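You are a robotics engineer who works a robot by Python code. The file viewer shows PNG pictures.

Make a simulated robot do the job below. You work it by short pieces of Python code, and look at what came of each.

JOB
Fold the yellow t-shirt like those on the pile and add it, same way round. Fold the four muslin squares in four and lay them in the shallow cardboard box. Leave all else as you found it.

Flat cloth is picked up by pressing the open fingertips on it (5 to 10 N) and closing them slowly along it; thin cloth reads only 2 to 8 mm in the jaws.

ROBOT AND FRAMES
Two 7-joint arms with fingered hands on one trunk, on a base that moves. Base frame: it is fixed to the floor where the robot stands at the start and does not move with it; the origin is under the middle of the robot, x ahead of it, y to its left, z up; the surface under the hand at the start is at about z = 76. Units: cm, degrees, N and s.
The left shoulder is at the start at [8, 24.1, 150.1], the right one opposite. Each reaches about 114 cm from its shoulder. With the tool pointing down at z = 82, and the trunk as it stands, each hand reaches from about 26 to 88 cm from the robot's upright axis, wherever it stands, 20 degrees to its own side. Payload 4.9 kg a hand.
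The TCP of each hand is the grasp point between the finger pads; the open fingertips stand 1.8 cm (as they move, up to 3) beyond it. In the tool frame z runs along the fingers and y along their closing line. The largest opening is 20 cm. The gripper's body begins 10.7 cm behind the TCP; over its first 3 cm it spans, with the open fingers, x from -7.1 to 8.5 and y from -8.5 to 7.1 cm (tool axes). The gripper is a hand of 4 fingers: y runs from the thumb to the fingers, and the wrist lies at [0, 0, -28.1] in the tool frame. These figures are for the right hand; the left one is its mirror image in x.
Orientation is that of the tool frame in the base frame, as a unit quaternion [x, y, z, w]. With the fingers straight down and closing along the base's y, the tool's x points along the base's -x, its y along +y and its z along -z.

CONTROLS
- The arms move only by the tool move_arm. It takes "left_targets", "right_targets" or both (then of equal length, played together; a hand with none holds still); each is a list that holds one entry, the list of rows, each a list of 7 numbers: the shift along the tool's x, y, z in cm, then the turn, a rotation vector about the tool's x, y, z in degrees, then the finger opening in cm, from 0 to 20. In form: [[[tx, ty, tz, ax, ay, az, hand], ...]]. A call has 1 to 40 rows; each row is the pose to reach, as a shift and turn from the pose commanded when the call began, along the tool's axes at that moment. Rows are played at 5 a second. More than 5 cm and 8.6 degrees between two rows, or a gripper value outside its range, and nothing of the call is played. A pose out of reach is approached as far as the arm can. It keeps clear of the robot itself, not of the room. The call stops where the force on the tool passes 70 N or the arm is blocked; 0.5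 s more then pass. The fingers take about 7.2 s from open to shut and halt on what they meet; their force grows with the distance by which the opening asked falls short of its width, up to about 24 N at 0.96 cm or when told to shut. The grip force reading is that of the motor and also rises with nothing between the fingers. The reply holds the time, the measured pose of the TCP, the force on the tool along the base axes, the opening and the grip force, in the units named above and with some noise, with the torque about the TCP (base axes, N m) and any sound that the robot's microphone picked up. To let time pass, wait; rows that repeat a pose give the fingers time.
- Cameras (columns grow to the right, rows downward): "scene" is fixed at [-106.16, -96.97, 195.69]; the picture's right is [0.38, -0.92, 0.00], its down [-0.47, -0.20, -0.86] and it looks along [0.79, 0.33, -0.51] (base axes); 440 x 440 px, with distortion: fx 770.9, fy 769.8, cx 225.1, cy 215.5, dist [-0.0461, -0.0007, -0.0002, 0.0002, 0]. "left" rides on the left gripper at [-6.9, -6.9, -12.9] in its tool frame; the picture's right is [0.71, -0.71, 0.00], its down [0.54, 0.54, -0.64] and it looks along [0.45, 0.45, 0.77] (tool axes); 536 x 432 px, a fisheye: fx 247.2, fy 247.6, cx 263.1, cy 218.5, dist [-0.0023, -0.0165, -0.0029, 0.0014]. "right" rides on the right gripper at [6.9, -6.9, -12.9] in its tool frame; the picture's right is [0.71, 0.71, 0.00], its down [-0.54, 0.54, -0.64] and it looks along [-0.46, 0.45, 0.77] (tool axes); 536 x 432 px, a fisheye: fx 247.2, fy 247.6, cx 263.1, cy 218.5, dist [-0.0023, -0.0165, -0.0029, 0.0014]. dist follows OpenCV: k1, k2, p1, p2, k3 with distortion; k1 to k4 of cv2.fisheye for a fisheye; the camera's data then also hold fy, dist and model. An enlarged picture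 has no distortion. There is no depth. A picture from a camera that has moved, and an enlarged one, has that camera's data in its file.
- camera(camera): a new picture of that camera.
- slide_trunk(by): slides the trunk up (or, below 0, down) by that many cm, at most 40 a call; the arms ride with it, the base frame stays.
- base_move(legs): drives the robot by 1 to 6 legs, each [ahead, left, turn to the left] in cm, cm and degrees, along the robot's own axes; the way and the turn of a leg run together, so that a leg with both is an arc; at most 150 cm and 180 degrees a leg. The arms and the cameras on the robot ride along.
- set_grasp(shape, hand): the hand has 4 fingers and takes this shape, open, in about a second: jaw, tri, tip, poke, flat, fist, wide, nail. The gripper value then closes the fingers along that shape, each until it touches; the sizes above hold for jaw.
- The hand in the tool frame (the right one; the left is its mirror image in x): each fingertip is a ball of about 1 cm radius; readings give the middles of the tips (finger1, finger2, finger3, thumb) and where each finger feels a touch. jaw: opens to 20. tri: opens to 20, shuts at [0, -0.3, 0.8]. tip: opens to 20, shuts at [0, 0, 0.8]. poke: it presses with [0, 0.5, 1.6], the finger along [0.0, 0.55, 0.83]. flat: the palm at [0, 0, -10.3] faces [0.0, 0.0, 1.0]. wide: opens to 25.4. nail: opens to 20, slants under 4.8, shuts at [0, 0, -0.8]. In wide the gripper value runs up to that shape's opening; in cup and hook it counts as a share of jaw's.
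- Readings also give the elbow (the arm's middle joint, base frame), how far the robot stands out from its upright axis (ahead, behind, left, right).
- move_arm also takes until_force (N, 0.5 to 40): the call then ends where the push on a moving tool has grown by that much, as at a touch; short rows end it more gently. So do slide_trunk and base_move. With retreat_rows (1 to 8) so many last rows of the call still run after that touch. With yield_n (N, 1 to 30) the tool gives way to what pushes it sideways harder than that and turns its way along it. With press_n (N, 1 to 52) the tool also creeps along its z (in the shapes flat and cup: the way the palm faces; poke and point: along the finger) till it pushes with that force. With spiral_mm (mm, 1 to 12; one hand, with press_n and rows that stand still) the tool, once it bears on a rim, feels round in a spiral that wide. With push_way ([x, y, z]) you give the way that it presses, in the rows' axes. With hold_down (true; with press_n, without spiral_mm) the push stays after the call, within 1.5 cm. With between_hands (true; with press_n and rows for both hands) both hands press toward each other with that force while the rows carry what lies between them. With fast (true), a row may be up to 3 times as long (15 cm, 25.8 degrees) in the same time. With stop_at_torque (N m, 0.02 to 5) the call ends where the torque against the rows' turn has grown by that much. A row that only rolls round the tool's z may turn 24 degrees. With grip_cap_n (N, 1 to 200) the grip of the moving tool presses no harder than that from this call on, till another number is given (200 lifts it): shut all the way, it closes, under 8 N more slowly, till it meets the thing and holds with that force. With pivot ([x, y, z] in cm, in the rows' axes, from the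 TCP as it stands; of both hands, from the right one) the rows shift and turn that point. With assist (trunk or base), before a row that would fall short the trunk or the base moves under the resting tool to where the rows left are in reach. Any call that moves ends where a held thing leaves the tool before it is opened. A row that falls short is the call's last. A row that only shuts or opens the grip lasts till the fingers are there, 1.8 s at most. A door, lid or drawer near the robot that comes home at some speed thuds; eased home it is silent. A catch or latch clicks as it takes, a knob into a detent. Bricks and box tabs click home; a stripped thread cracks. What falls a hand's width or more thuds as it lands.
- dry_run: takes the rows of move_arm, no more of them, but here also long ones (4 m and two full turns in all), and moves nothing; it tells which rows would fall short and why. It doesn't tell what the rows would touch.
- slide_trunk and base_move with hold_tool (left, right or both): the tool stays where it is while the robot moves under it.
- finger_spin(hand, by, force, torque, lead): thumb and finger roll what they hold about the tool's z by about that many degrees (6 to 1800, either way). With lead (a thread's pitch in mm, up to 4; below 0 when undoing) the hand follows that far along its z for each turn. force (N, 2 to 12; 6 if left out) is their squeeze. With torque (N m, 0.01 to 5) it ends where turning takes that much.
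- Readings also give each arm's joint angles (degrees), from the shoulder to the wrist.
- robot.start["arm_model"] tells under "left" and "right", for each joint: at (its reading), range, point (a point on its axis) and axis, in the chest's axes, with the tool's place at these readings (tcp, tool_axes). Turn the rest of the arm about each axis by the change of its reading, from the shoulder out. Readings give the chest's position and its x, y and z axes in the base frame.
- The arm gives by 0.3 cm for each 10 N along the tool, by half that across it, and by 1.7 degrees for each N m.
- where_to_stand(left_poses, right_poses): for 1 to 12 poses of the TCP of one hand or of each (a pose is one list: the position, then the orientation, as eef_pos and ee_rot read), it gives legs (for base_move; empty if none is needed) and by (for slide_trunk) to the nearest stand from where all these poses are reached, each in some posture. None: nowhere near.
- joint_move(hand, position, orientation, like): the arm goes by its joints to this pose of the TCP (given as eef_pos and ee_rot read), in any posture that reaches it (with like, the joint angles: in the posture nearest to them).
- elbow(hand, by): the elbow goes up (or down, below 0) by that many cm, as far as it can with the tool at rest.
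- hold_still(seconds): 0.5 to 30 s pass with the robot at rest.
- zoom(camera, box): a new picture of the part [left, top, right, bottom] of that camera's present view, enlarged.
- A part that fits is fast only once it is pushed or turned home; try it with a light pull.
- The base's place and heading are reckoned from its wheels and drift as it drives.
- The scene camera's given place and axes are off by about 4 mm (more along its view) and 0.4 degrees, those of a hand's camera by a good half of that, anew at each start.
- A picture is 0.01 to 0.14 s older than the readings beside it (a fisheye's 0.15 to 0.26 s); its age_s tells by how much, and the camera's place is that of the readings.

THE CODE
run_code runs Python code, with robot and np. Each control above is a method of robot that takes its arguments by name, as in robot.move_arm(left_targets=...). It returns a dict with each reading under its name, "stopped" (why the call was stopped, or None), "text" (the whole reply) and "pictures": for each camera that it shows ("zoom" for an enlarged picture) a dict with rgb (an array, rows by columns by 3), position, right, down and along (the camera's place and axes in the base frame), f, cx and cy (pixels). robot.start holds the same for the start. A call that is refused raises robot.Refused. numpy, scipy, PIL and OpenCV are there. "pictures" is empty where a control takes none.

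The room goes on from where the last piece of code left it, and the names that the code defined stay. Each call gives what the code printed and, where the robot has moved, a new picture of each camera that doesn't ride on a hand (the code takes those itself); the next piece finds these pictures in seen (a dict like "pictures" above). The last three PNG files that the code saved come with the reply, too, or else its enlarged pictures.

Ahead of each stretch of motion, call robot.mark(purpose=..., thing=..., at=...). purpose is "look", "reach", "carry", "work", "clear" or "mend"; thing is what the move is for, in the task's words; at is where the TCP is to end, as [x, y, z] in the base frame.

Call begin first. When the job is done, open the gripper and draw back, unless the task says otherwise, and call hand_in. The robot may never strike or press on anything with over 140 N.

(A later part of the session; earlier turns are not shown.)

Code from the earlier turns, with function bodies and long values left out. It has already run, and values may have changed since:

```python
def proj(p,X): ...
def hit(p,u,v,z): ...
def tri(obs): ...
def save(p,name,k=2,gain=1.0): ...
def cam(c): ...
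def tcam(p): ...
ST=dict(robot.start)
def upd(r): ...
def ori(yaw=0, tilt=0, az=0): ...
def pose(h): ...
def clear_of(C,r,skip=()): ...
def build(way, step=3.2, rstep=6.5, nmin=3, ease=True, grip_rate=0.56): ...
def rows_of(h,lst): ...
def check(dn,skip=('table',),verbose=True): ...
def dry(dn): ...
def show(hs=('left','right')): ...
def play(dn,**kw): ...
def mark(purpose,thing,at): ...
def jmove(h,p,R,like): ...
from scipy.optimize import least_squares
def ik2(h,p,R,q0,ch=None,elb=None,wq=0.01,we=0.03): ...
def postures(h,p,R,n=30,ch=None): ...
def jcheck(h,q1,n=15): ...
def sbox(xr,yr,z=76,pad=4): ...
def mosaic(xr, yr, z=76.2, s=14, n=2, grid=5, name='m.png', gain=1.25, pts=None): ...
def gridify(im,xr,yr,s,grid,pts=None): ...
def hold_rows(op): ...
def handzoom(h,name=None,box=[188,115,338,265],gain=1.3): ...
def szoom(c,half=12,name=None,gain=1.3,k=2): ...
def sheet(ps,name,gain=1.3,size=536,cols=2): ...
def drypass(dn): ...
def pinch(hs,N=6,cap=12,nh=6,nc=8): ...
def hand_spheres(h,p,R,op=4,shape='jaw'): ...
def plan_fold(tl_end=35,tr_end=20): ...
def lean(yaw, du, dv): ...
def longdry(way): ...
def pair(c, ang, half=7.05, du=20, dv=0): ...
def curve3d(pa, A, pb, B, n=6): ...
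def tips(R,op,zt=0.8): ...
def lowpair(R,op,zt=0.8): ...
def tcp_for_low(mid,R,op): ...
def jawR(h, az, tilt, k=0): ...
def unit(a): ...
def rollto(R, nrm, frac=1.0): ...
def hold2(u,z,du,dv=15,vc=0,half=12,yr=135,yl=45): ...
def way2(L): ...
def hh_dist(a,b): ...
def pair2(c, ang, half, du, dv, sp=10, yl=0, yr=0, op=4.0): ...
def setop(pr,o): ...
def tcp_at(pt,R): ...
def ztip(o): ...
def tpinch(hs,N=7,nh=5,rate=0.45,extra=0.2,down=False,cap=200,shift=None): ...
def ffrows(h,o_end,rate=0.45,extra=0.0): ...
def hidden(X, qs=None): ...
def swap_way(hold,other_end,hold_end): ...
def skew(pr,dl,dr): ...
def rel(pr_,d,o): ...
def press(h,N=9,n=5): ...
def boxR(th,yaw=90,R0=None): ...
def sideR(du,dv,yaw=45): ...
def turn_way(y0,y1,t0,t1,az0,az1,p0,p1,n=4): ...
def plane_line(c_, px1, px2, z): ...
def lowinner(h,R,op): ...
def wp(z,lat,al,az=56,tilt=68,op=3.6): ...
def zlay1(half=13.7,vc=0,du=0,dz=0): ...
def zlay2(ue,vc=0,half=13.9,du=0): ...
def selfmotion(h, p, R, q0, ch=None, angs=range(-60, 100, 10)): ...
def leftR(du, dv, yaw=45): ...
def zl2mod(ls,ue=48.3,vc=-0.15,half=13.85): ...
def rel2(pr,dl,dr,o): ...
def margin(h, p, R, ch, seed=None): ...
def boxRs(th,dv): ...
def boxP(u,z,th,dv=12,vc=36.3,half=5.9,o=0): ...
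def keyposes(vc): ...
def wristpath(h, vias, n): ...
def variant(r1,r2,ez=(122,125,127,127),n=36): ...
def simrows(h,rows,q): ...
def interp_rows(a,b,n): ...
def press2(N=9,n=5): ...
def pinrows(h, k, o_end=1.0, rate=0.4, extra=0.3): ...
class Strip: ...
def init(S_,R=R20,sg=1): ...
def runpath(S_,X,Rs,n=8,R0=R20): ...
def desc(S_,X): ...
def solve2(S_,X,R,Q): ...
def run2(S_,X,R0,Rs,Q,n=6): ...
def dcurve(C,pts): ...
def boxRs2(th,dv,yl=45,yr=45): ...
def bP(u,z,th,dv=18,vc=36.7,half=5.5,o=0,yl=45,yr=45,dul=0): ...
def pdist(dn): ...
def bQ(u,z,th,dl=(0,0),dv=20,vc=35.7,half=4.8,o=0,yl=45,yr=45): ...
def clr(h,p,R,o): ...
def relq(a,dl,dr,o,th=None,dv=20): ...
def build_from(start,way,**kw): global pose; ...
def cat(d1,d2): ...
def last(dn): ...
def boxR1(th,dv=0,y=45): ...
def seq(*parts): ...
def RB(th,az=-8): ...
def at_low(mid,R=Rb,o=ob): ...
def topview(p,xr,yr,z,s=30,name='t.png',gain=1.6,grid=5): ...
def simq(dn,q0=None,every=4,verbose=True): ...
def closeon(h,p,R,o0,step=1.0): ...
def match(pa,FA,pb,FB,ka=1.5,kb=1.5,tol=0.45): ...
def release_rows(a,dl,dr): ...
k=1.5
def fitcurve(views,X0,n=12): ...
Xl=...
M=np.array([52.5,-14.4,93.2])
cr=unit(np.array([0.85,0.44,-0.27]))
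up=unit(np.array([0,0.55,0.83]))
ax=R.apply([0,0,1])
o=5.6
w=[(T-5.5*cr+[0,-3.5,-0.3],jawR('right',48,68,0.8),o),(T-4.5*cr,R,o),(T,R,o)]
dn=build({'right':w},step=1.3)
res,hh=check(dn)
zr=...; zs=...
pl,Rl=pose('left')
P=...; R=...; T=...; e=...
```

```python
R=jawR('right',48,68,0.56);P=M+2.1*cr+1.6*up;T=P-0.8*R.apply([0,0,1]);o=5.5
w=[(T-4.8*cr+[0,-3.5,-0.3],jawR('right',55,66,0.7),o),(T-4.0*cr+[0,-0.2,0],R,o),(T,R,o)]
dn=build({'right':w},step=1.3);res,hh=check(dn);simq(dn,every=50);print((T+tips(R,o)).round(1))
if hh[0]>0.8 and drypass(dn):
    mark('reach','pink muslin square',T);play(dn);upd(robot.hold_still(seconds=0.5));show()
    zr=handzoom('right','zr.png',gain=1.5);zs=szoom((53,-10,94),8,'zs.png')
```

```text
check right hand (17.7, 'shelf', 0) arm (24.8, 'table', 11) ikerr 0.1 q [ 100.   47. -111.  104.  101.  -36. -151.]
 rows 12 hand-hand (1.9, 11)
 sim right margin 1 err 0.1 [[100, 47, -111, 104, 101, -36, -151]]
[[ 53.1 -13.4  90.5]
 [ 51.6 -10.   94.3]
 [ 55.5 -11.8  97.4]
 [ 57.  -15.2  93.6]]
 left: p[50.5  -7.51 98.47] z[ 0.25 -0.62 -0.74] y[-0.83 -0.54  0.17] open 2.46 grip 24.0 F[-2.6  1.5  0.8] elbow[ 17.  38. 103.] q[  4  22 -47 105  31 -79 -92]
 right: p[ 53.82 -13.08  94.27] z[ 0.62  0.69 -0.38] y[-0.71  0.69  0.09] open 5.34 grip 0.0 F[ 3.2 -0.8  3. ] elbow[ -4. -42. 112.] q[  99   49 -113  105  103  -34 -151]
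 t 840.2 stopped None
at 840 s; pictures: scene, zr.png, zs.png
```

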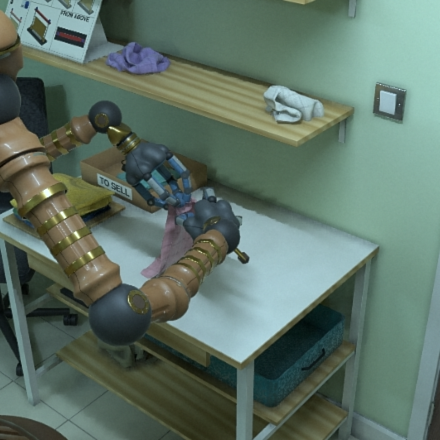

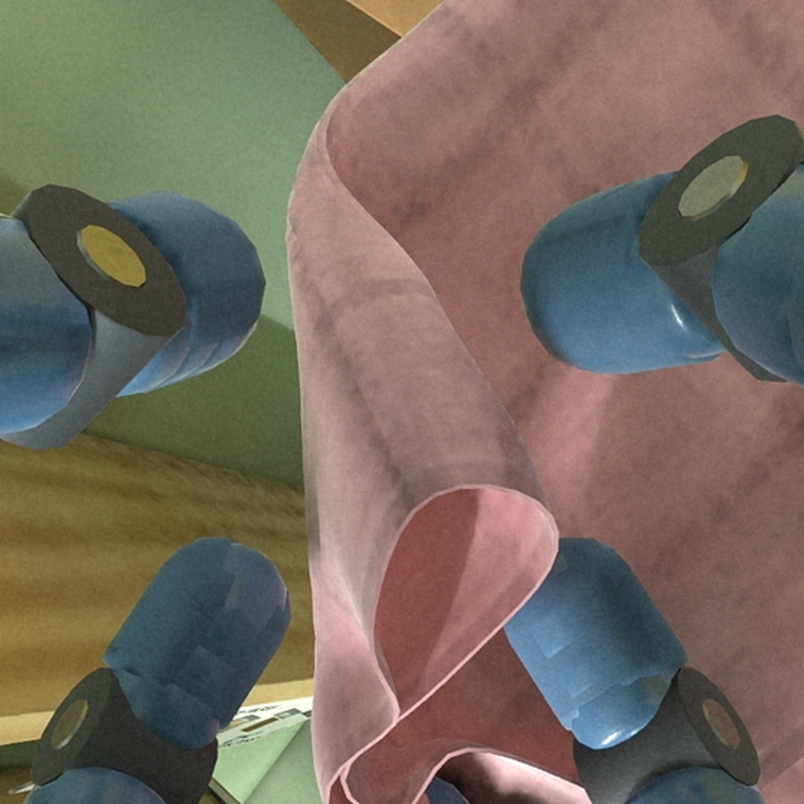

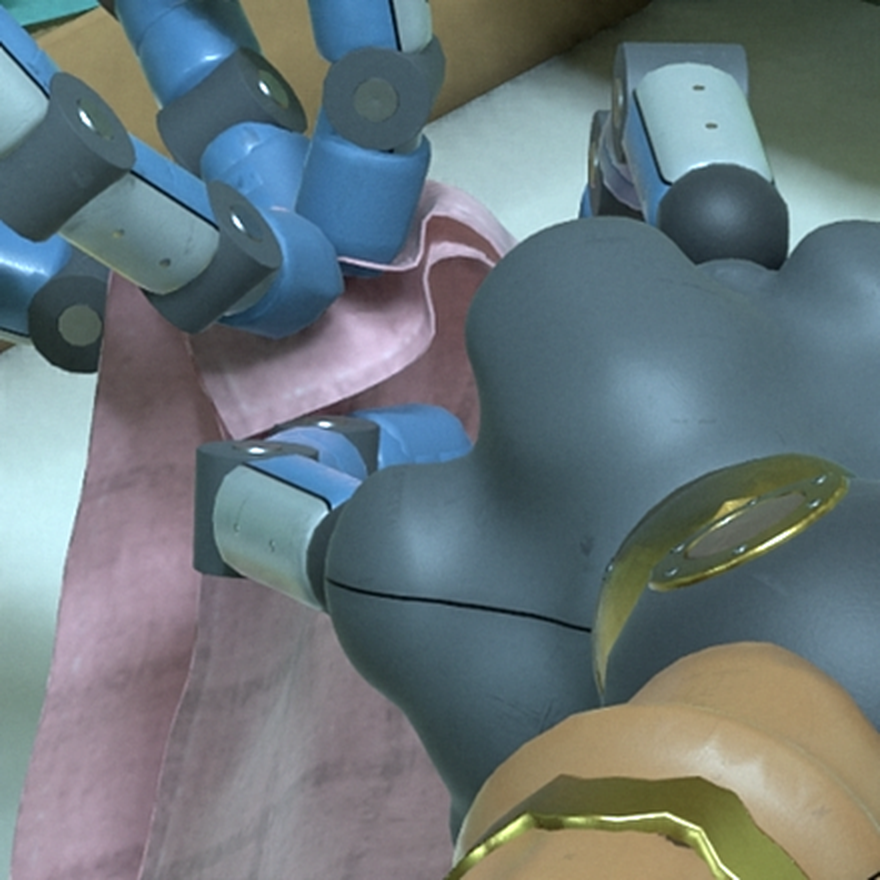

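```python
print((proj(zr,Xl)*1.5).round().tolist())
p,R=pose('right');print((proj(zr,[p+0.8*R.apply([0,0,1]),M+2.1*cr,M+5*cr])*1.5).round().tolist())
print(R.inv().apply(Xl-p).round(1).tolist())
```

```text
[[390.0, 743.0], [432.0, 695.0], [488.0, 641.0], [528.0, 593.0], [550.0, 542.0], [525.0, 492.0], [485.0, 480.0], [426.0, 498.0], [392.0, 544.0], [373.0, 595.0], [369.0, 636.0], [369.0, 663.0]]
[[398.0, 467.0], [435.0, 378.0], [369.0, 254.0]]
[[-2.6, 2.4, -1.2], [-1.4, 2.1, -1.3], [-0.2, 2.0, -1.1], [0.7, 1.7, -1.1], [1.5, 1.3, -1.0], [1.8, 0.4, -1.1], [1.7, -0.3, -1.4], [1.3, -0.8, -1.8], [0.6, -0.7, -2.1], [-0.1, -0.3, -2.1], [-0.8, 0.3, -1.8], [-1.6, 1.0, -1.2]]
at 840 s; pictures: none, as the robot has not moved
```

```python
p,R=pose('right');dn=closeon('right',p+R.apply([-0.1,0.4,0]),R,4.8,0.5);res,hh=check(dn)
mark('reach','pink muslin square',dn['right'][-1][0]);play(dn);show()
zr=handzoom('right','zr.png',gain=1.5)
```

```text
check right hand (18.5, 'shelf', 0) arm (24.9, 'table', 0) ikerr 0 q [  99.   49. -112.  105.  103.  -34. -151.]
 rows 10 hand-hand (1.7, 1)
 left: p[50.5  -7.52 98.47] z[ 0.25 -0.62 -0.74] y[-0.83 -0.54  0.17] open 2.46 grip 24.1 F[-2.6  1.3  0.6] elbow[ 17.  38. 103.] q[  4  22 -47 105  31 -79 -92]
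 right: p[ 53.58 -12.79  94.41] z[ 0.62  0.69 -0.37] y[-0.71  0.69  0.09] open 2.61 grip 23.8 F[ 1.2 -1.2  2.9] elbow[ -4. -42. 112.] q[ 100   49 -113  106  102  -33 -150]
 t 843.8 stopped None
at 844 s; pictures: scene, zr.png
```

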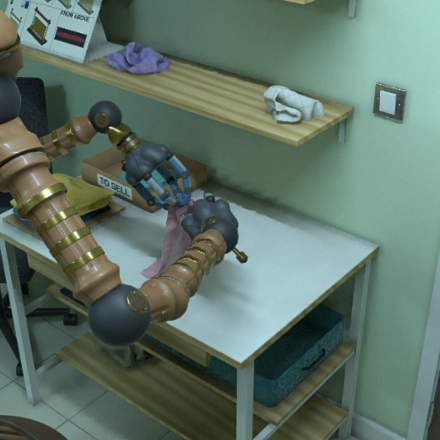

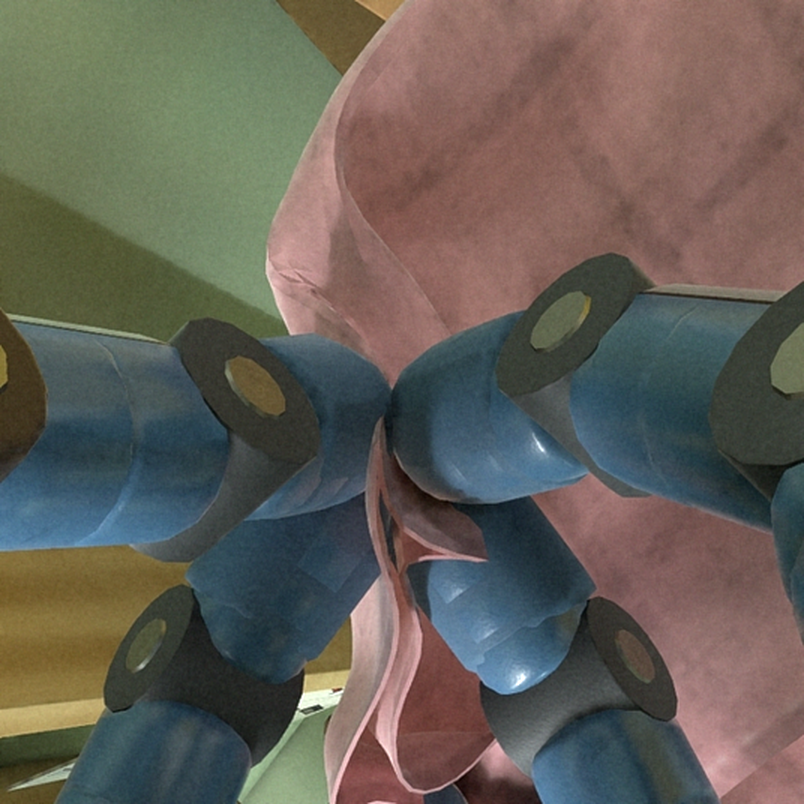

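```python
H=bQ(56,116,58,(0,-2.4),vc=12,half=4.9)
way={'left':[((52.5,0,105),ori(85,48,-48),0),H[0]],'right':[((54.5,-8,104.2),ori(48,62,38),0),H[1]]}
dn=build(way,step=2.2,rstep=5.5);res,hh=check(dn);print(pdist(dn));q=simq(dn,every=5)
if hh[0]>1.0 and drypass(dn):
    mark('carry','pink muslin square',H[1][0]);play(dn);upd(robot.hold_still(seconds=0.8));show()
    pL=tcam(cam('left'));pR=tcam(cam('right'));save(pL,'L.png',1.6,1.3);save(pR,'R.png',1.6,1.3);zs=szoom((58,12,100),19,'zs.png')
```

```text
check left hand (11.5, 'shelf', 22) arm (21.3, 'pile', 0) ikerr 0 q [  53.   42.  -93.  134.    8.  -75. -171.]
 check right hand (11.6, 'shelf', 20) arm (25.6, 'table', 0) ikerr 0 q [ 64.  43. -92. 138.  17. -73. -87.]
 rows 23 hand-hand (1.7, 17)
[6.8 6.8 6.8 6.8 6.9 7.  7.2 7.3 7.5 7.7 7.9 8.1 8.3 8.5 8.7 8.9 9.  9.2
 9.3 9.4 9.6 9.6 9.7]
 sim left margin 1 err 0.0 [[9, 23, -52, 111, 25, -80, -110], [19, 21, -58, 118, 19, -80, -135], [27, 22, -66, 125, 11, -84, -155], [45, 31, -84, 132, 8, -80, -171], [53, 42, -93, 134, 8, -75, -171]]
 sim right margin 8 err 0.0 [[95, 57, -114, 115, 84, -25, -129], [94, 53, -109, 125, 55, -35, -106], [88, 47, -103, 132, 37, -50, -97], [73, 43, -96, 137, 22, -66, -90], [64, 43, -92, 138, 17, -73, -87]]
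 left: p[ 55.85  16.72 113.95] z[ 0.8  -0.35 -0.5 ] y[-0.16  0.66 -0.73] open 2.34 grip 23.9 F[-2.4 -7.4  4.4] elbow[ 24.  66. 118.] q[  51   56  -99  135    9  -73 -155]
 right: p[ 55.98   7.47 115.88] z[ 0.8   0.34 -0.5 ] y[-0.58  0.66 -0.48] open 2.34 grip 23.7 F[ 2.   6.2 -3.1] elbow[ 15. -34. 110.] q[ 63  43 -92 139  16 -74 -87]
 t 850.0 stopped None
at 850 s; pictures: scene, L.png, R.png, zs.png
```

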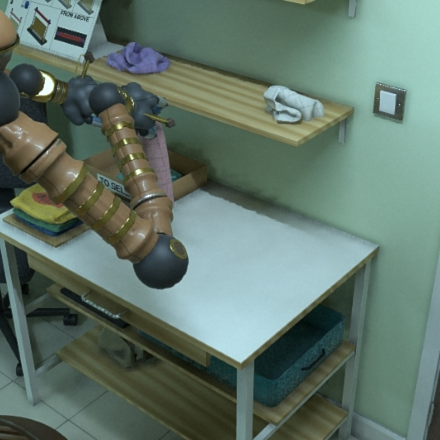

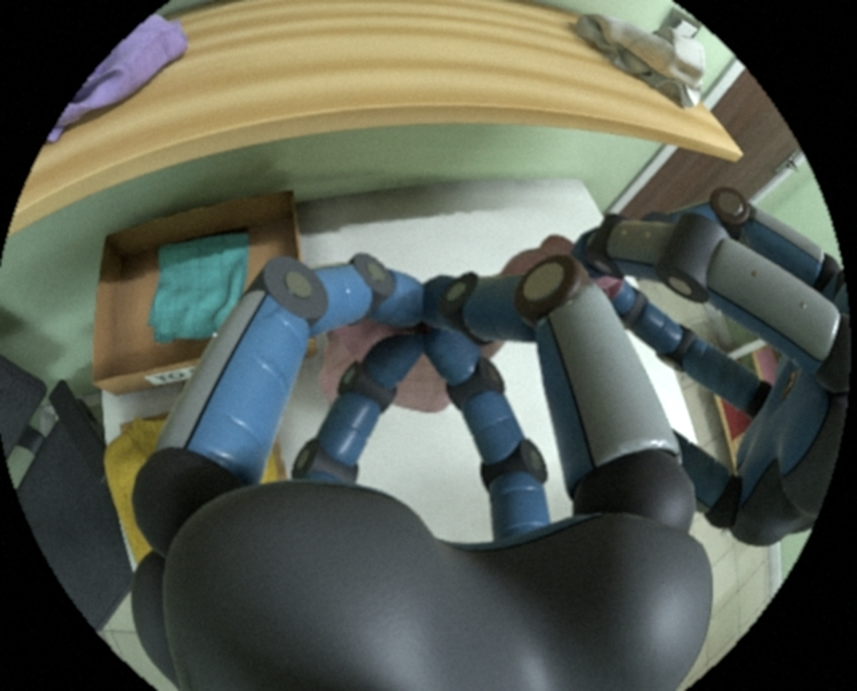

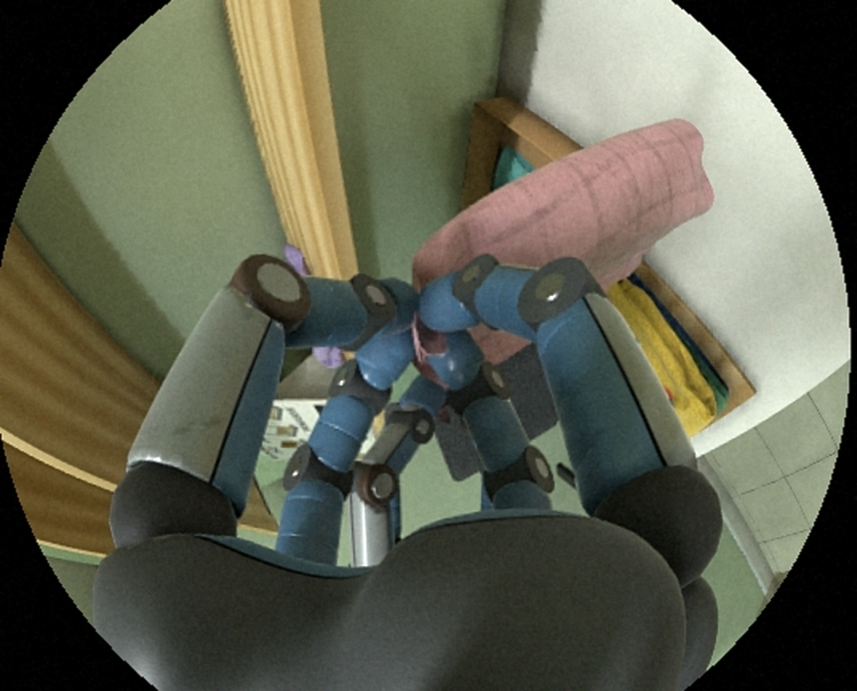

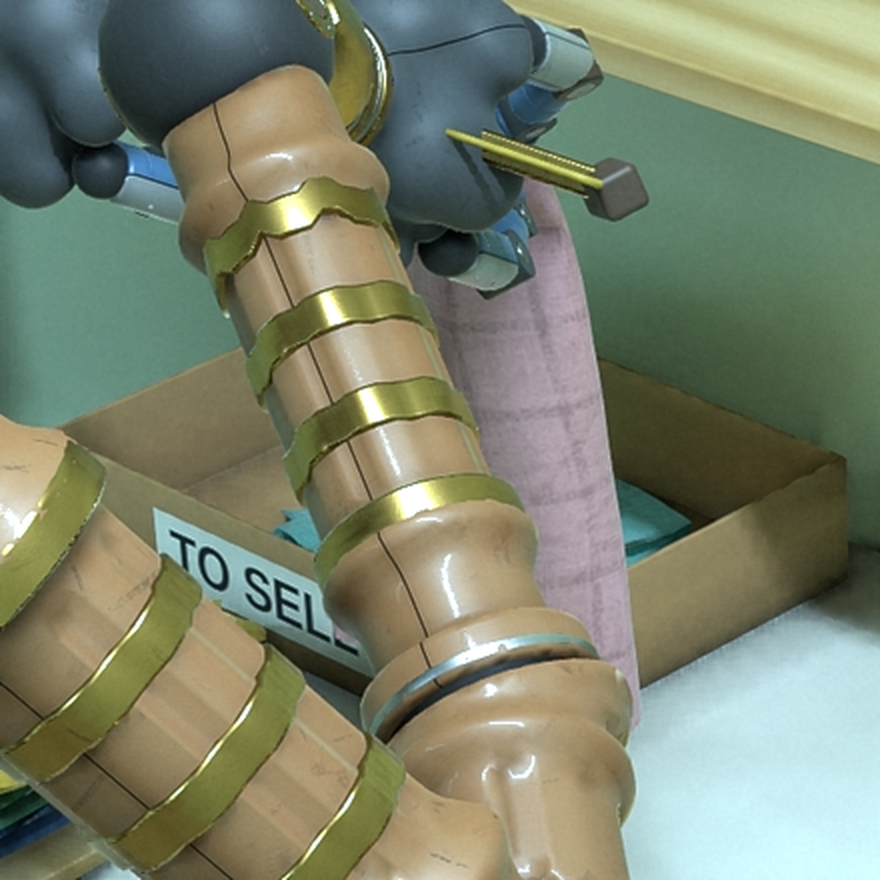

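```python
zl=handzoom('left','zl.png',box=[190,130,390,330],gain=1.6)
zr=handzoom('right','zr.png',box=[240,60,460,280],gain=1.5)
for uv in [(685,120),(712,195),(640,265)]: print(uv,[hit(pR,uv[0]/1.6,uv[1]/1.6,z).round(1).tolist() for z in (84,86,88)])
for uv in [(430,412),(325,395),(320,370),(500,345)]: print('L',uv,[hit(pL,uv[0]/1.6,uv[1]/1.6,z).round(1).tolist() for z in (84,86,88)])
print(tri([(pR,690/1.6,120/1.6),(zs,638/2,725/2)]))
```

```text
(685, 120) [[61.9, 5.3, 84.0], [61.1, 4.6, 86.0], [60.4, 4.0, 88.0]]
(712, 195) [[56.3, 10.1, 84.0], [55.8, 9.2, 86.0], [55.4, 8.3, 88.0]]
(640, 265) [[59.2, 23.4, 84.0], [58.6, 21.8, 86.0], [58.0, 20.2, 88.0]]
L (430, 412) [[56.2, 9.6, 84.0], [55.9, 10.1, 86.0], [55.7, 10.6, 88.0]]
L (325, 395) [[61.2, 20.9, 84.0], [60.8, 20.9, 86.0], [60.3, 20.9, 88.0]]
L (320, 370) [[64.3, 20.7, 84.0], [63.7, 20.7, 86.0], [63.1, 20.8, 88.0]]
L (500, 345) [[61.9, -2.0, 84.0], [61.4, -1.0, 86.0], [60.9, 0.0, 88.0]]
(array([60.1 ,  3.56, 88.1 ]), [0.2, 0.2])
at 850 s; pictures: zl.png, zr.png
```

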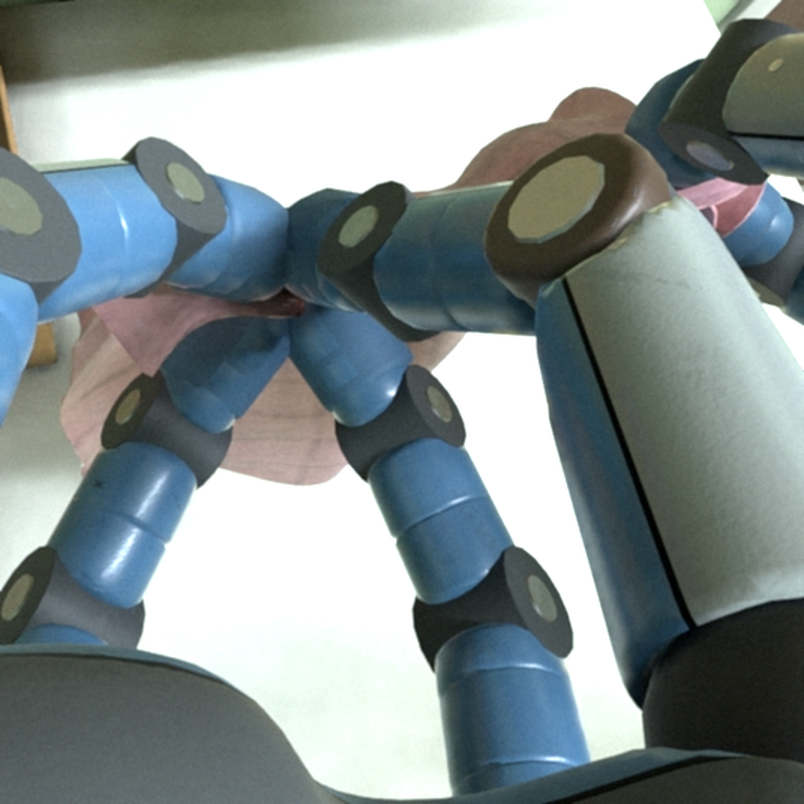

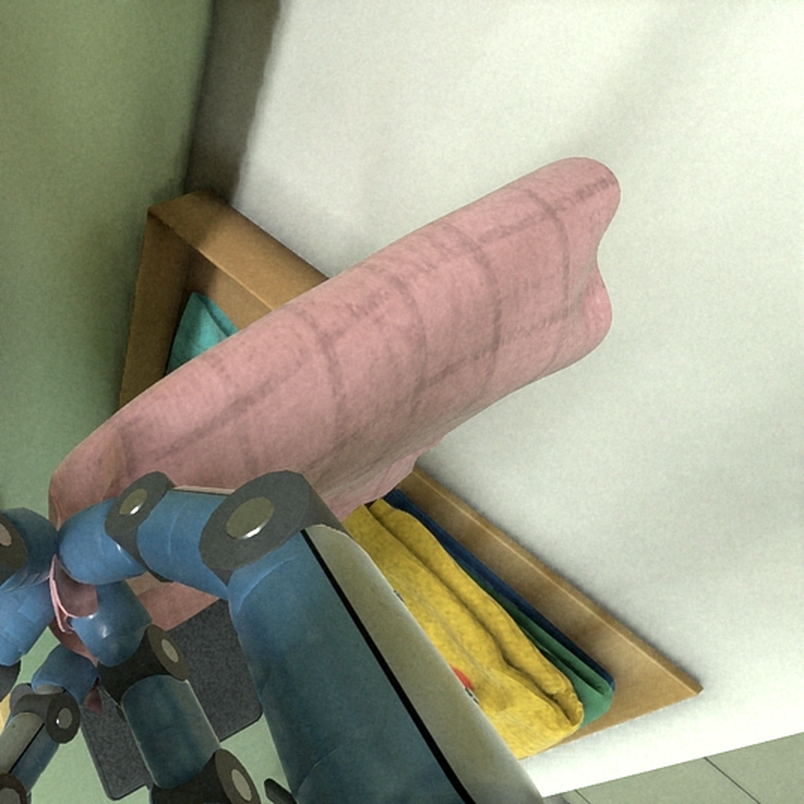

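```python
kw=dict(half=4.55,vc=36.4)
L=[bQ(56.5,116.3,58,(0,-2.1),half=4.55,vc=20),bQ(58.5,116,59,(0,-2.1),half=4.55,vc=33),bQ(62,112,62,(0,-2.1),**kw),bQ(66,107.2,68,(-0.2,-2.1),**kw),bQ(71,102,72,(-0.4,-2.1),**kw),bQ(77,98.2,73,(-0.7,-2),**kw),bQ(83,96.8,72,(-0.8,-2),**kw),bQ(87.5,96.4,71,(-0.8,-2),**kw)]
dn=build(way2(L),step=1.9);res,hh=check(dn);print(pdist(dn));simq(dn,every=10)
if hh[0]>1.0 and min(res[h][j][0] for h in res for j in (0,1))>1.5 and drypass(dn):
    mark('carry','pink muslin square',L[-1][1][0]);play(dn);upd(robot.hold_still(seconds=0.5));show()
    pL=tcam(cam('left'));pR=tcam(cam('right'));save(pR,'R.png',1.6,1.6);zs=szoom((80,36,84),15,'zs.png',1.6)
```

```text
check left hand (2.6, 'shelf', 26) arm (3.7, 'chair', 31) ikerr 0 q [  48.   53.  -92.   67.    6.   -4. -167.]
 check right hand (3.0, 'shelf', 18) arm (6.8, 'shelf', 32) ikerr 0 q [  2.  51. -72.  52. -24. -27. -48.]
 rows 33 hand-hand (2.4, 32)
[9.  9.  9.  9.  8.9 8.9 8.9 8.9 8.9 8.9 8.9 8.9 8.9 8.9 8.9 8.9 8.9 8.9
 8.9 8.9 8.9 8.9 8.9 8.9 8.9 8.9 8.9 8.9 9.  9.  9.  9.  9. ]
 sim left margin 1 err 0.0 [[75, 66, -103, 135, 22, -52, -164], [78, 55, -108, 111, 8, -25, -171], [55, 51, -94, 76, 3, -7, -169], [48, 53, -92, 67, 6, -4, -167]]
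 sim right margin 9 err 0.0 [[29, 43, -81, 126, 3, -82, -76], [22, 40, -84, 100, -17, -57, -67], [7, 47, -74, 62, -25, -32, -51], [2, 51, -72, 52, -24, -27, -48]]
 left: p[86.54 41.32 94.43] z[ 0.89 -0.34 -0.3 ] y[-0.    0.67 -0.74] open 2.34 grip 24.3 F[-2.3 -4.5  4.3] elbow[ 24.  65. 117.] q[  49   55  -96   69  -18   -6 -141]
 right: p[87.36 32.12 96.43] z[ 0.89  0.34 -0.3 ] y[-0.46  0.67 -0.59] open 2.34 grip 24.1 F[ 0.3  4.8 -0.5] elbow[ 33.  -6. 115.] q[  2  50 -72  54 -24 -28 -49]
 t 858.2 stopped None
at 858 s; pictures: scene, R.png, zs.png
```

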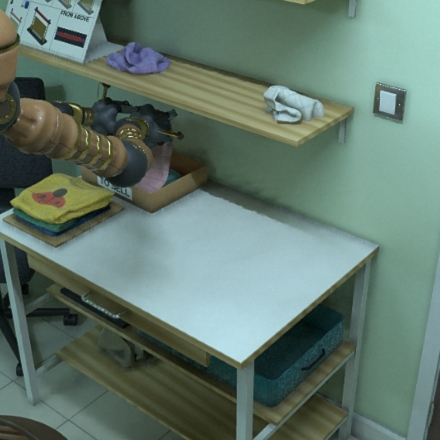

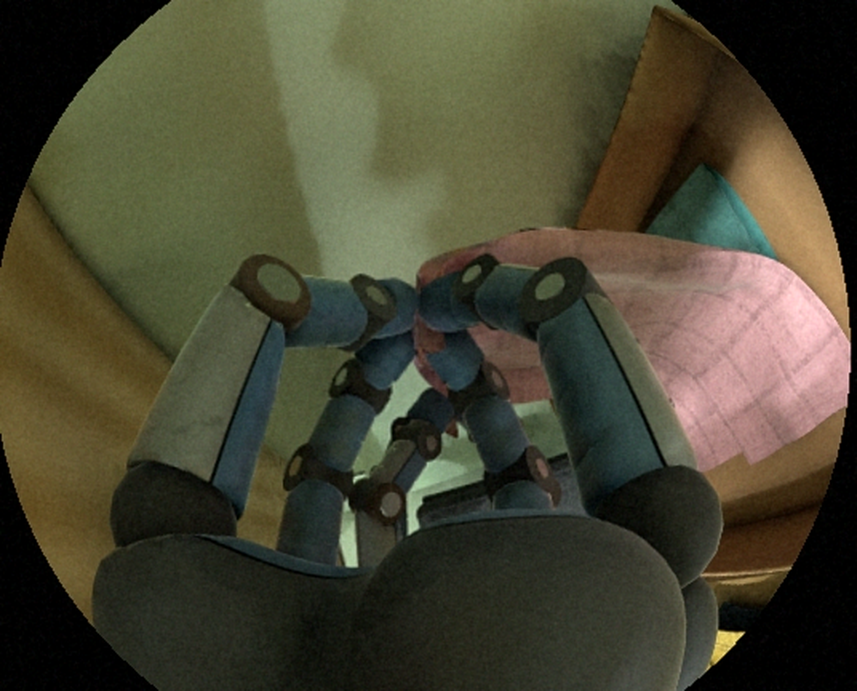

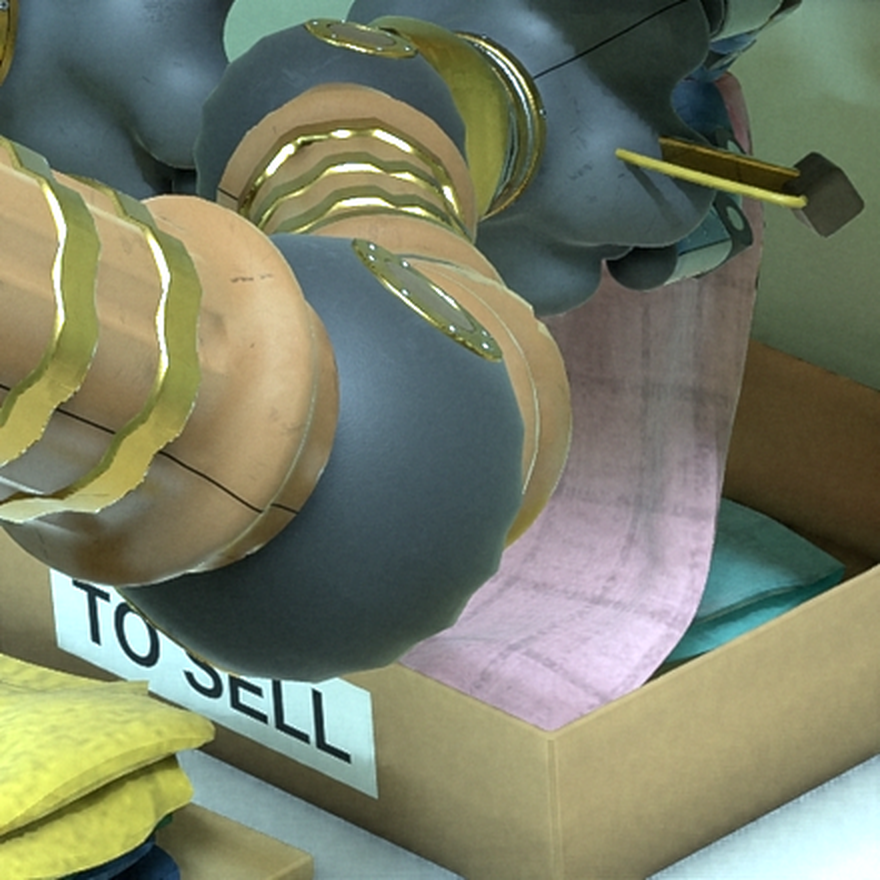

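```python
zr=handzoom('right','zr.png',box=[400,150,536,320],gain=1.9)
for uv in [(848,405),(800,437),(750,463),(742,455),(702,471),(845,335),(790,270),(735,440),(700,400)]: print(uv,[hit(pR,uv[0]/1.6,uv[1]/1.6,z).round(1).tolist() for z in (77.2,78,78.8)])
for uv in [(600,705),(660,668),(700,600)]: print('S',uv,[hit(zs,uv[0]/2,uv[1]/2,z).round(1).tolist() for z in (77.5,78.5,80)])
topview(pR,(68,94),(24,52),77.8,s=28,gain=1.9)
```

```text
(848, 405) [[74.5, 29.2, 77.2], [74.7, 28.8, 78.0], [74.8, 28.4, 78.8]]
(800, 437) [[74.5, 33.6, 77.2], [74.6, 33.1, 78.0], [74.8, 32.5, 78.8]]
(750, 463) [[74.5, 38.8, 77.2], [74.6, 38.0, 78.0], [74.8, 37.3, 78.8]]
(742, 455) [[75.3, 39.2, 77.2], [75.4, 38.5, 78.0], [75.6, 37.7, 78.8]]
(702, 471) [[75.5, 44.1, 77.2], [75.7, 43.2, 78.0], [75.8, 42.3, 78.8]]
(845, 335) [[77.8, 27.3, 77.2], [77.8, 27.0, 78.0], [77.9, 26.7, 78.8]]
(790, 270) [[82.6, 28.2, 77.2], [82.5, 27.9, 78.0], [82.3, 27.5, 78.8]]
(735, 440) [[76.5, 39.2, 77.2], [76.6, 38.5, 78.0], [76.7, 37.7, 78.8]]
(700, 400) [[80.5, 40.7, 77.2], [80.5, 39.9, 78.0], [80.4, 39.1, 78.8]]
S (600, 705) [[78.1, 27.4, 77.5], [76.8, 26.2, 78.5], [74.9, 24.3, 80.0]]
S (660, 668) [[81.3, 27.6, 77.5], [80.0, 26.4, 78.5], [78.0, 24.4, 80.0]]
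S (700, 600) [[85.8, 29.9, 77.5], [84.4, 28.6, 78.5], [82.4, 26.7, 80.0]]
at 858 s; pictures: zr.png, t.png
```

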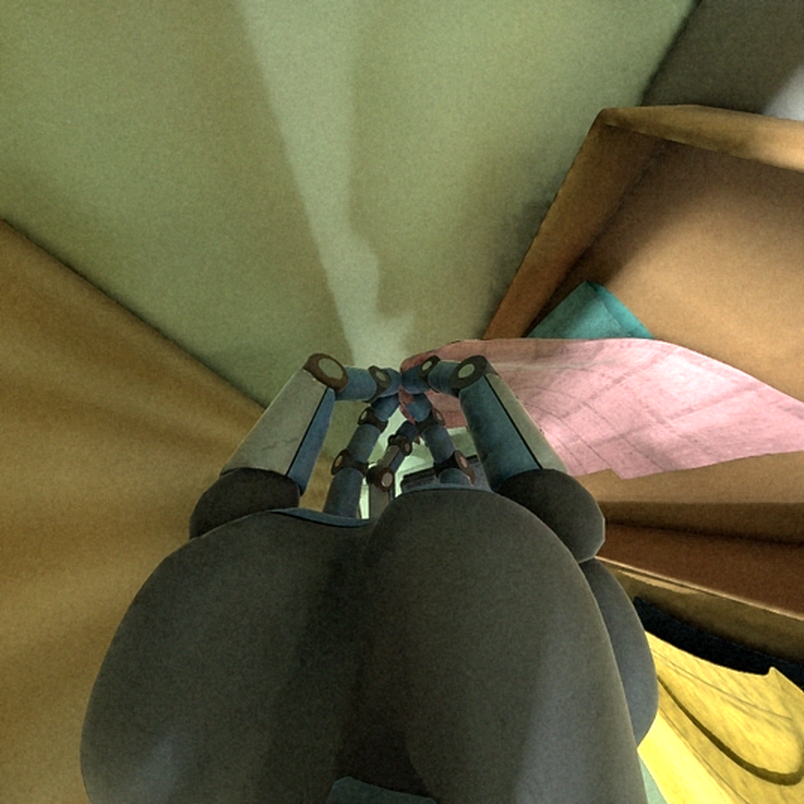

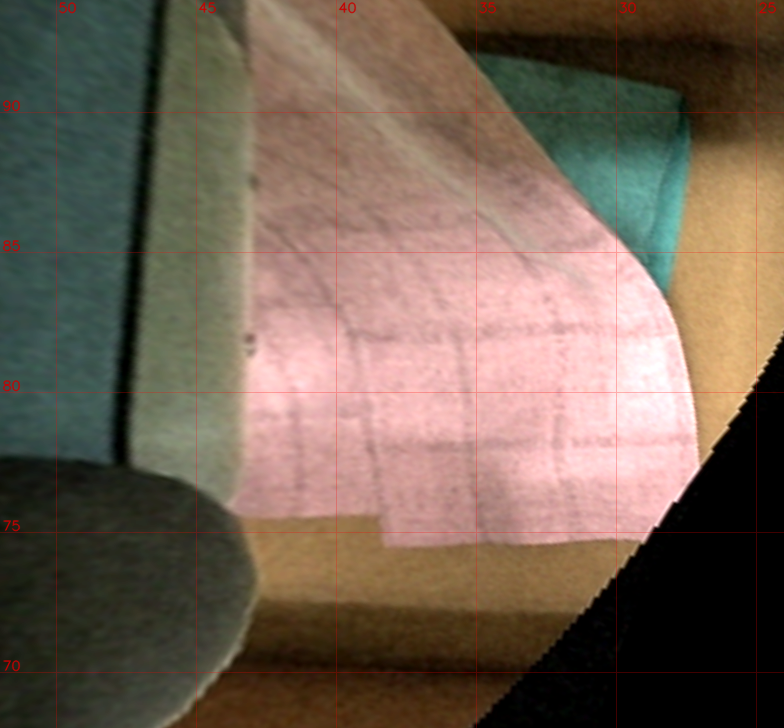

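```python
kw=dict(half=4.45,vc=36.4)
L=[bQ(82,97.8,73,(-0.8,-2),**kw),bQ(77,99,74,(-0.7,-2),**kw),bQ(71,103.3,73,(-0.4,-2.1),**kw),bQ(66,109,68,(-0.2,-2.1),**kw),bQ(62.5,115,62,(0,-2.1),**kw),bQ(59,117,59,(0,-2.1),half=4.45,vc=32),bQ(56.5,116.5,58,(0,-2.1),half=4.45,vc=18)]
dn=build(way2(L),step=2.0)
pl=np.array((51,5,110.));Rl=ori(140,44,-62)
Rr=jawR('right',55,66,0.62);pr=pl+np.array([4.0,-5.2,-4.3])
d2=build_from(last(dn),{'left':[((53.5,12,112),ori(85,50,-42),0),(pl,Rl,0)],'right':[((55.5,4.6,111),ori(50,62,40),0),(pr,Rr,0)]},step=2.0,rstep=5.5)
dn=cat(dn,d2);res,hh=check(dn);print(pdist(dn));q=simq(dn,every=12);print(hidden(pr,q));print(drypass(dn))
```

```text
check left hand (2.0, 'shelf', 4) arm (3.4, 'chair', 0) ikerr 0 q [ 34.  41. -74. 122.  45. -80. -64.]
 check right hand (2.1, 'shelf', 11) arm (7.5, 'shelf', 0) ikerr 0 q [  88.   44. -100.  118.   79.  -45. -116.]
 rows 54 hand-hand (0.8, 33)
[9.  8.8 8.8 8.8 8.8 8.8 8.7 8.7 8.8 8.8 8.8 8.8 8.7 8.7 8.7 8.7 8.7 8.7
 8.7 8.7 8.7 8.7 8.7 8.7 8.7 8.7 8.7 8.7 8.7 8.7 8.5 8.3 8.2 8.  7.9 7.8
 7.6 7.5 7.4 7.2 7.1 7.  7.  6.9 6.9 6.9 6.9 6.9 6.9 7.  7.1 7.2 7.2 7.3]
 sim left margin 10 err 0.0 [[73, 65, -113, 112, -11, -26, -143], [64, 83, -110, 137, 11, -53, -136], [48, 67, -98, 133, 25, -69, -118], [39, 47, -81, 125, 40, -78, -82], [34, 41, -74, 122, 45, -80, -64]]
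 sim right margin 11 err 0.0 [[22, 40, -82, 101, -17, -57, -68], [35, 41, -81, 130, 5, -82, -80], [71, 37, -93, 135, 27, -65, -92], [87, 43, -99, 125, 63, -47, -107], [88, 44, -100, 118, 79, -45, -116]]
1.0
True
at 858 s; pictures: scene
```

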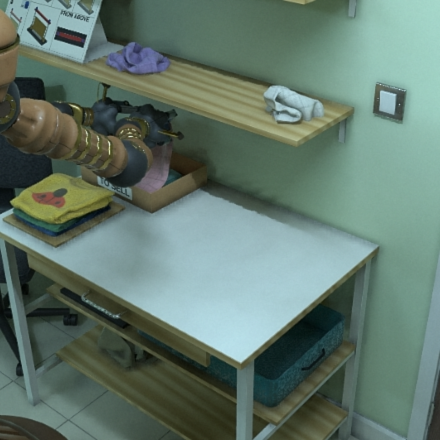

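```python
dn=build(way2(L),step=2.0)
pr=pl+np.array([4.3,-5.6,-4.4])
d2=build_from(last(dn),{'left':[((53.5,12.3,112),ori(85,50,-42),0),(pl,Rl,0)],'right':[((56,3.7,110.6),ori(50,62,40),0),(pr,Rr,0)]},step=2.0,rstep=5.5)
dn=cat(dn,d2);res,hh=check(dn);print(pdist(dn)[28:])
if hh[0]>1.3 and drypass(dn):
    mark('mend','pink muslin square',pr);play(dn);upd(robot.hold_still(seconds=0.8));show()
    pL=tcam(cam('left'));pR=tcam(cam('right'));save(pL,'L.png',1.6,1.3);save(pR,'R.png',1.6,1.3);zs=szoom((60,12,95),24,'zs.png')
```

```text
check left hand (2.0, 'shelf', 4) arm (3.4, 'chair', 0) ikerr 0 q [ 34.  41. -74. 122.  45. -80. -64.]
 check right hand (2.1, 'shelf', 11) arm (7.5, 'shelf', 0) ikerr 0 q [  88.   44. -100.  118.   80.  -45. -117.]
 rows 54 hand-hand (1.4, 32)
[8.7 8.7 8.7 8.8 8.8 8.8 8.8 8.8 8.8 8.7 8.7 8.6 8.5 8.4 8.3 8.2 8.1 8.1
 8.  8.  7.9 7.9 7.9 7.8 7.8 7.8]
 left: p[ 51.15   5.06 109.82] z[ 0.33 -0.61 -0.73] y[-0.69 -0.68  0.26] open 2.31 grip 23.8 F[-0.3  1.9 -0.4] elbow[ 24.  54. 109.] q[ 36  40 -74 122  46 -80 -65]
 right: p[ 55.3   -0.94 105.63] z[ 0.52  0.75 -0.41] y[-0.76  0.62  0.17] open 2.31 grip 23.9 F[ 1.6 -0.5  1.6] elbow[  4. -41. 112.] q[  87   47 -101  118   80  -42 -115]
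 t 871.3 stopped None
at 872 s; pictures: scene, L.png, R.png, zs.png
```

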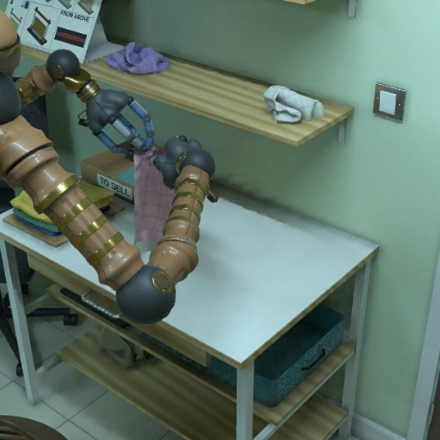

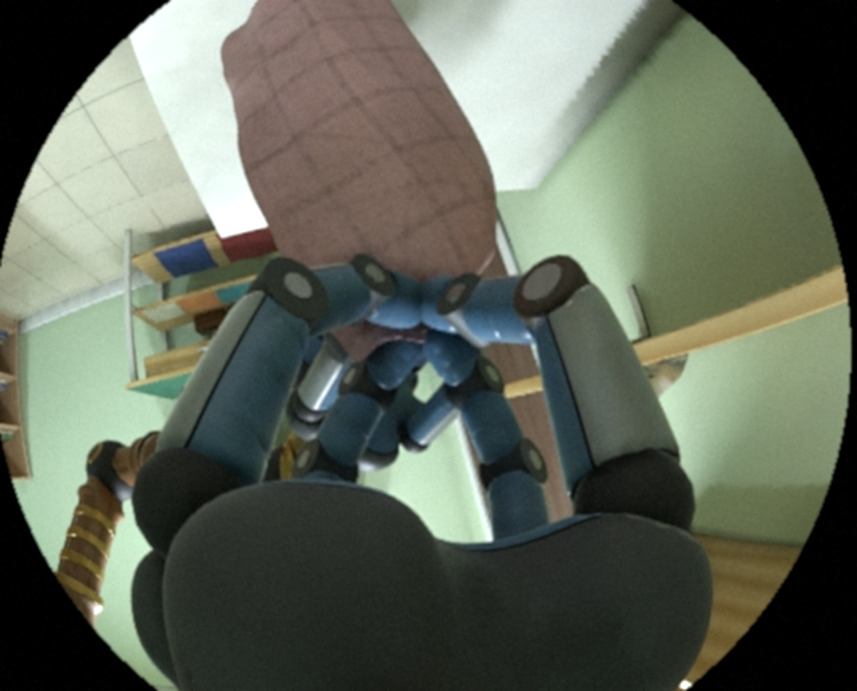

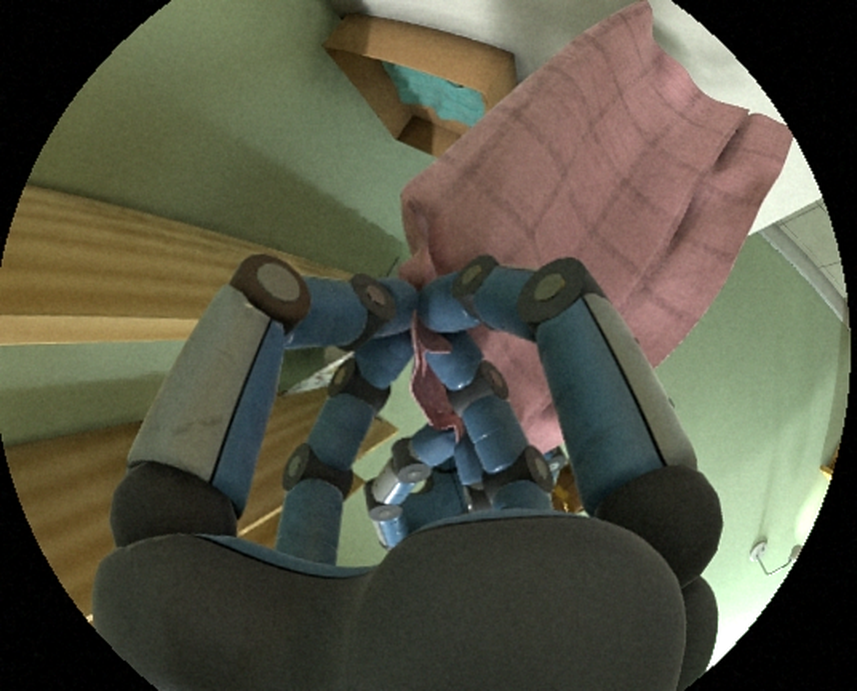

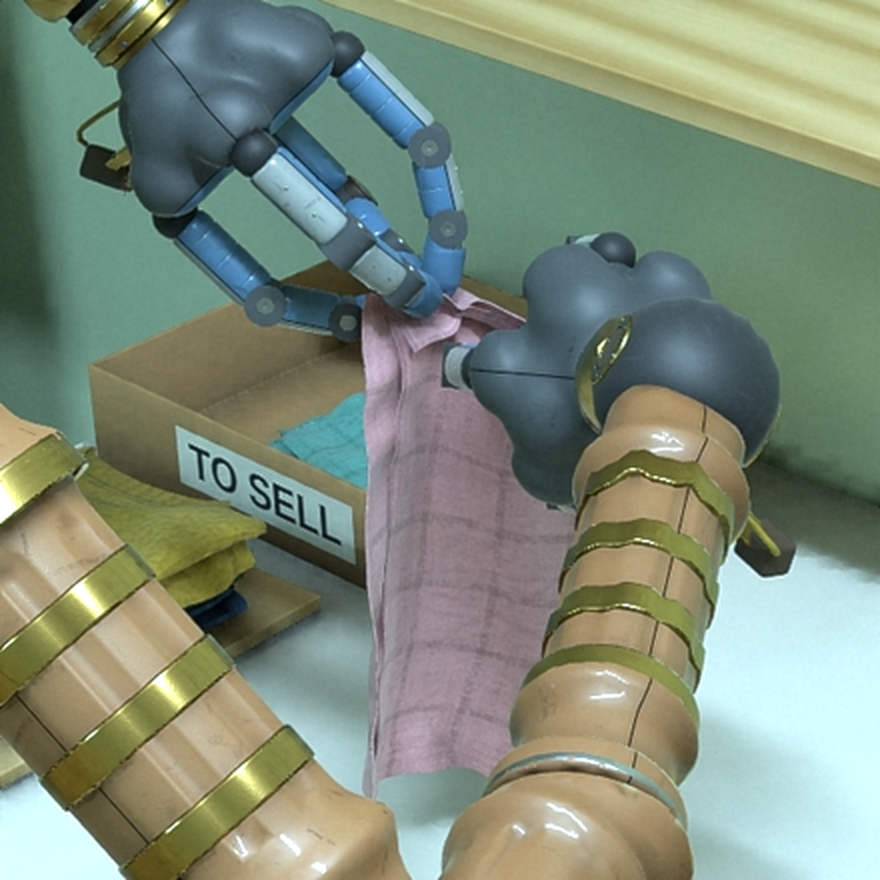

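```python
p,R=pose('right');p2=p+R.apply([0.3,-0.3,-0.6])
rows=[(p+(p2-p)*f,R,o) for f,o in [(0,2.6),(0.2,3.2),(0.4,3.8),(0.6,4.4),(0.8,5.0),(1,5.5),(1,5.5)]]
dn={'right':rows};res,hh=check(dn)
if hh[0]>0.8:
    mark('mend','pink muslin square',p2);play(dn);upd(robot.hold_still(seconds=1.2));show()
    pR=tcam(cam('right'));save(pR,'R.png',1.6,1.3);zr=handzoom('right','zr.png',gain=1.5);zs=szoom((53,3,105),10,'zs.png')
```

```text
check right hand (12.2, 'shelf', 5) arm (24.8, 'shelf', 0) ikerr 0 q [  88.   47. -101.  117.   82.  -42. -117.]
 rows 7 hand-hand (2.6, 4)
 left: p[ 51.14   5.08 109.83] z[ 0.33 -0.61 -0.73] y[-0.69 -0.68  0.26] open 2.31 grip 24.4 F[-0.7  2.3  0. ] elbow[ 24.  54. 109.] q[ 36  40 -74 122  46 -80 -65]
 right: p[ 55.11  -1.59 105.52] z[ 0.52  0.75 -0.41] y[-0.76  0.62  0.17] open 5.52 grip 0.0 F[3.4 0.9 2.3] elbow[  3. -41. 112.] q[  88   47 -101  118   81  -42 -116]
 t 875.3 stopped None
at 876 s; pictures: scene, R.png, zr.png, zs.png
```

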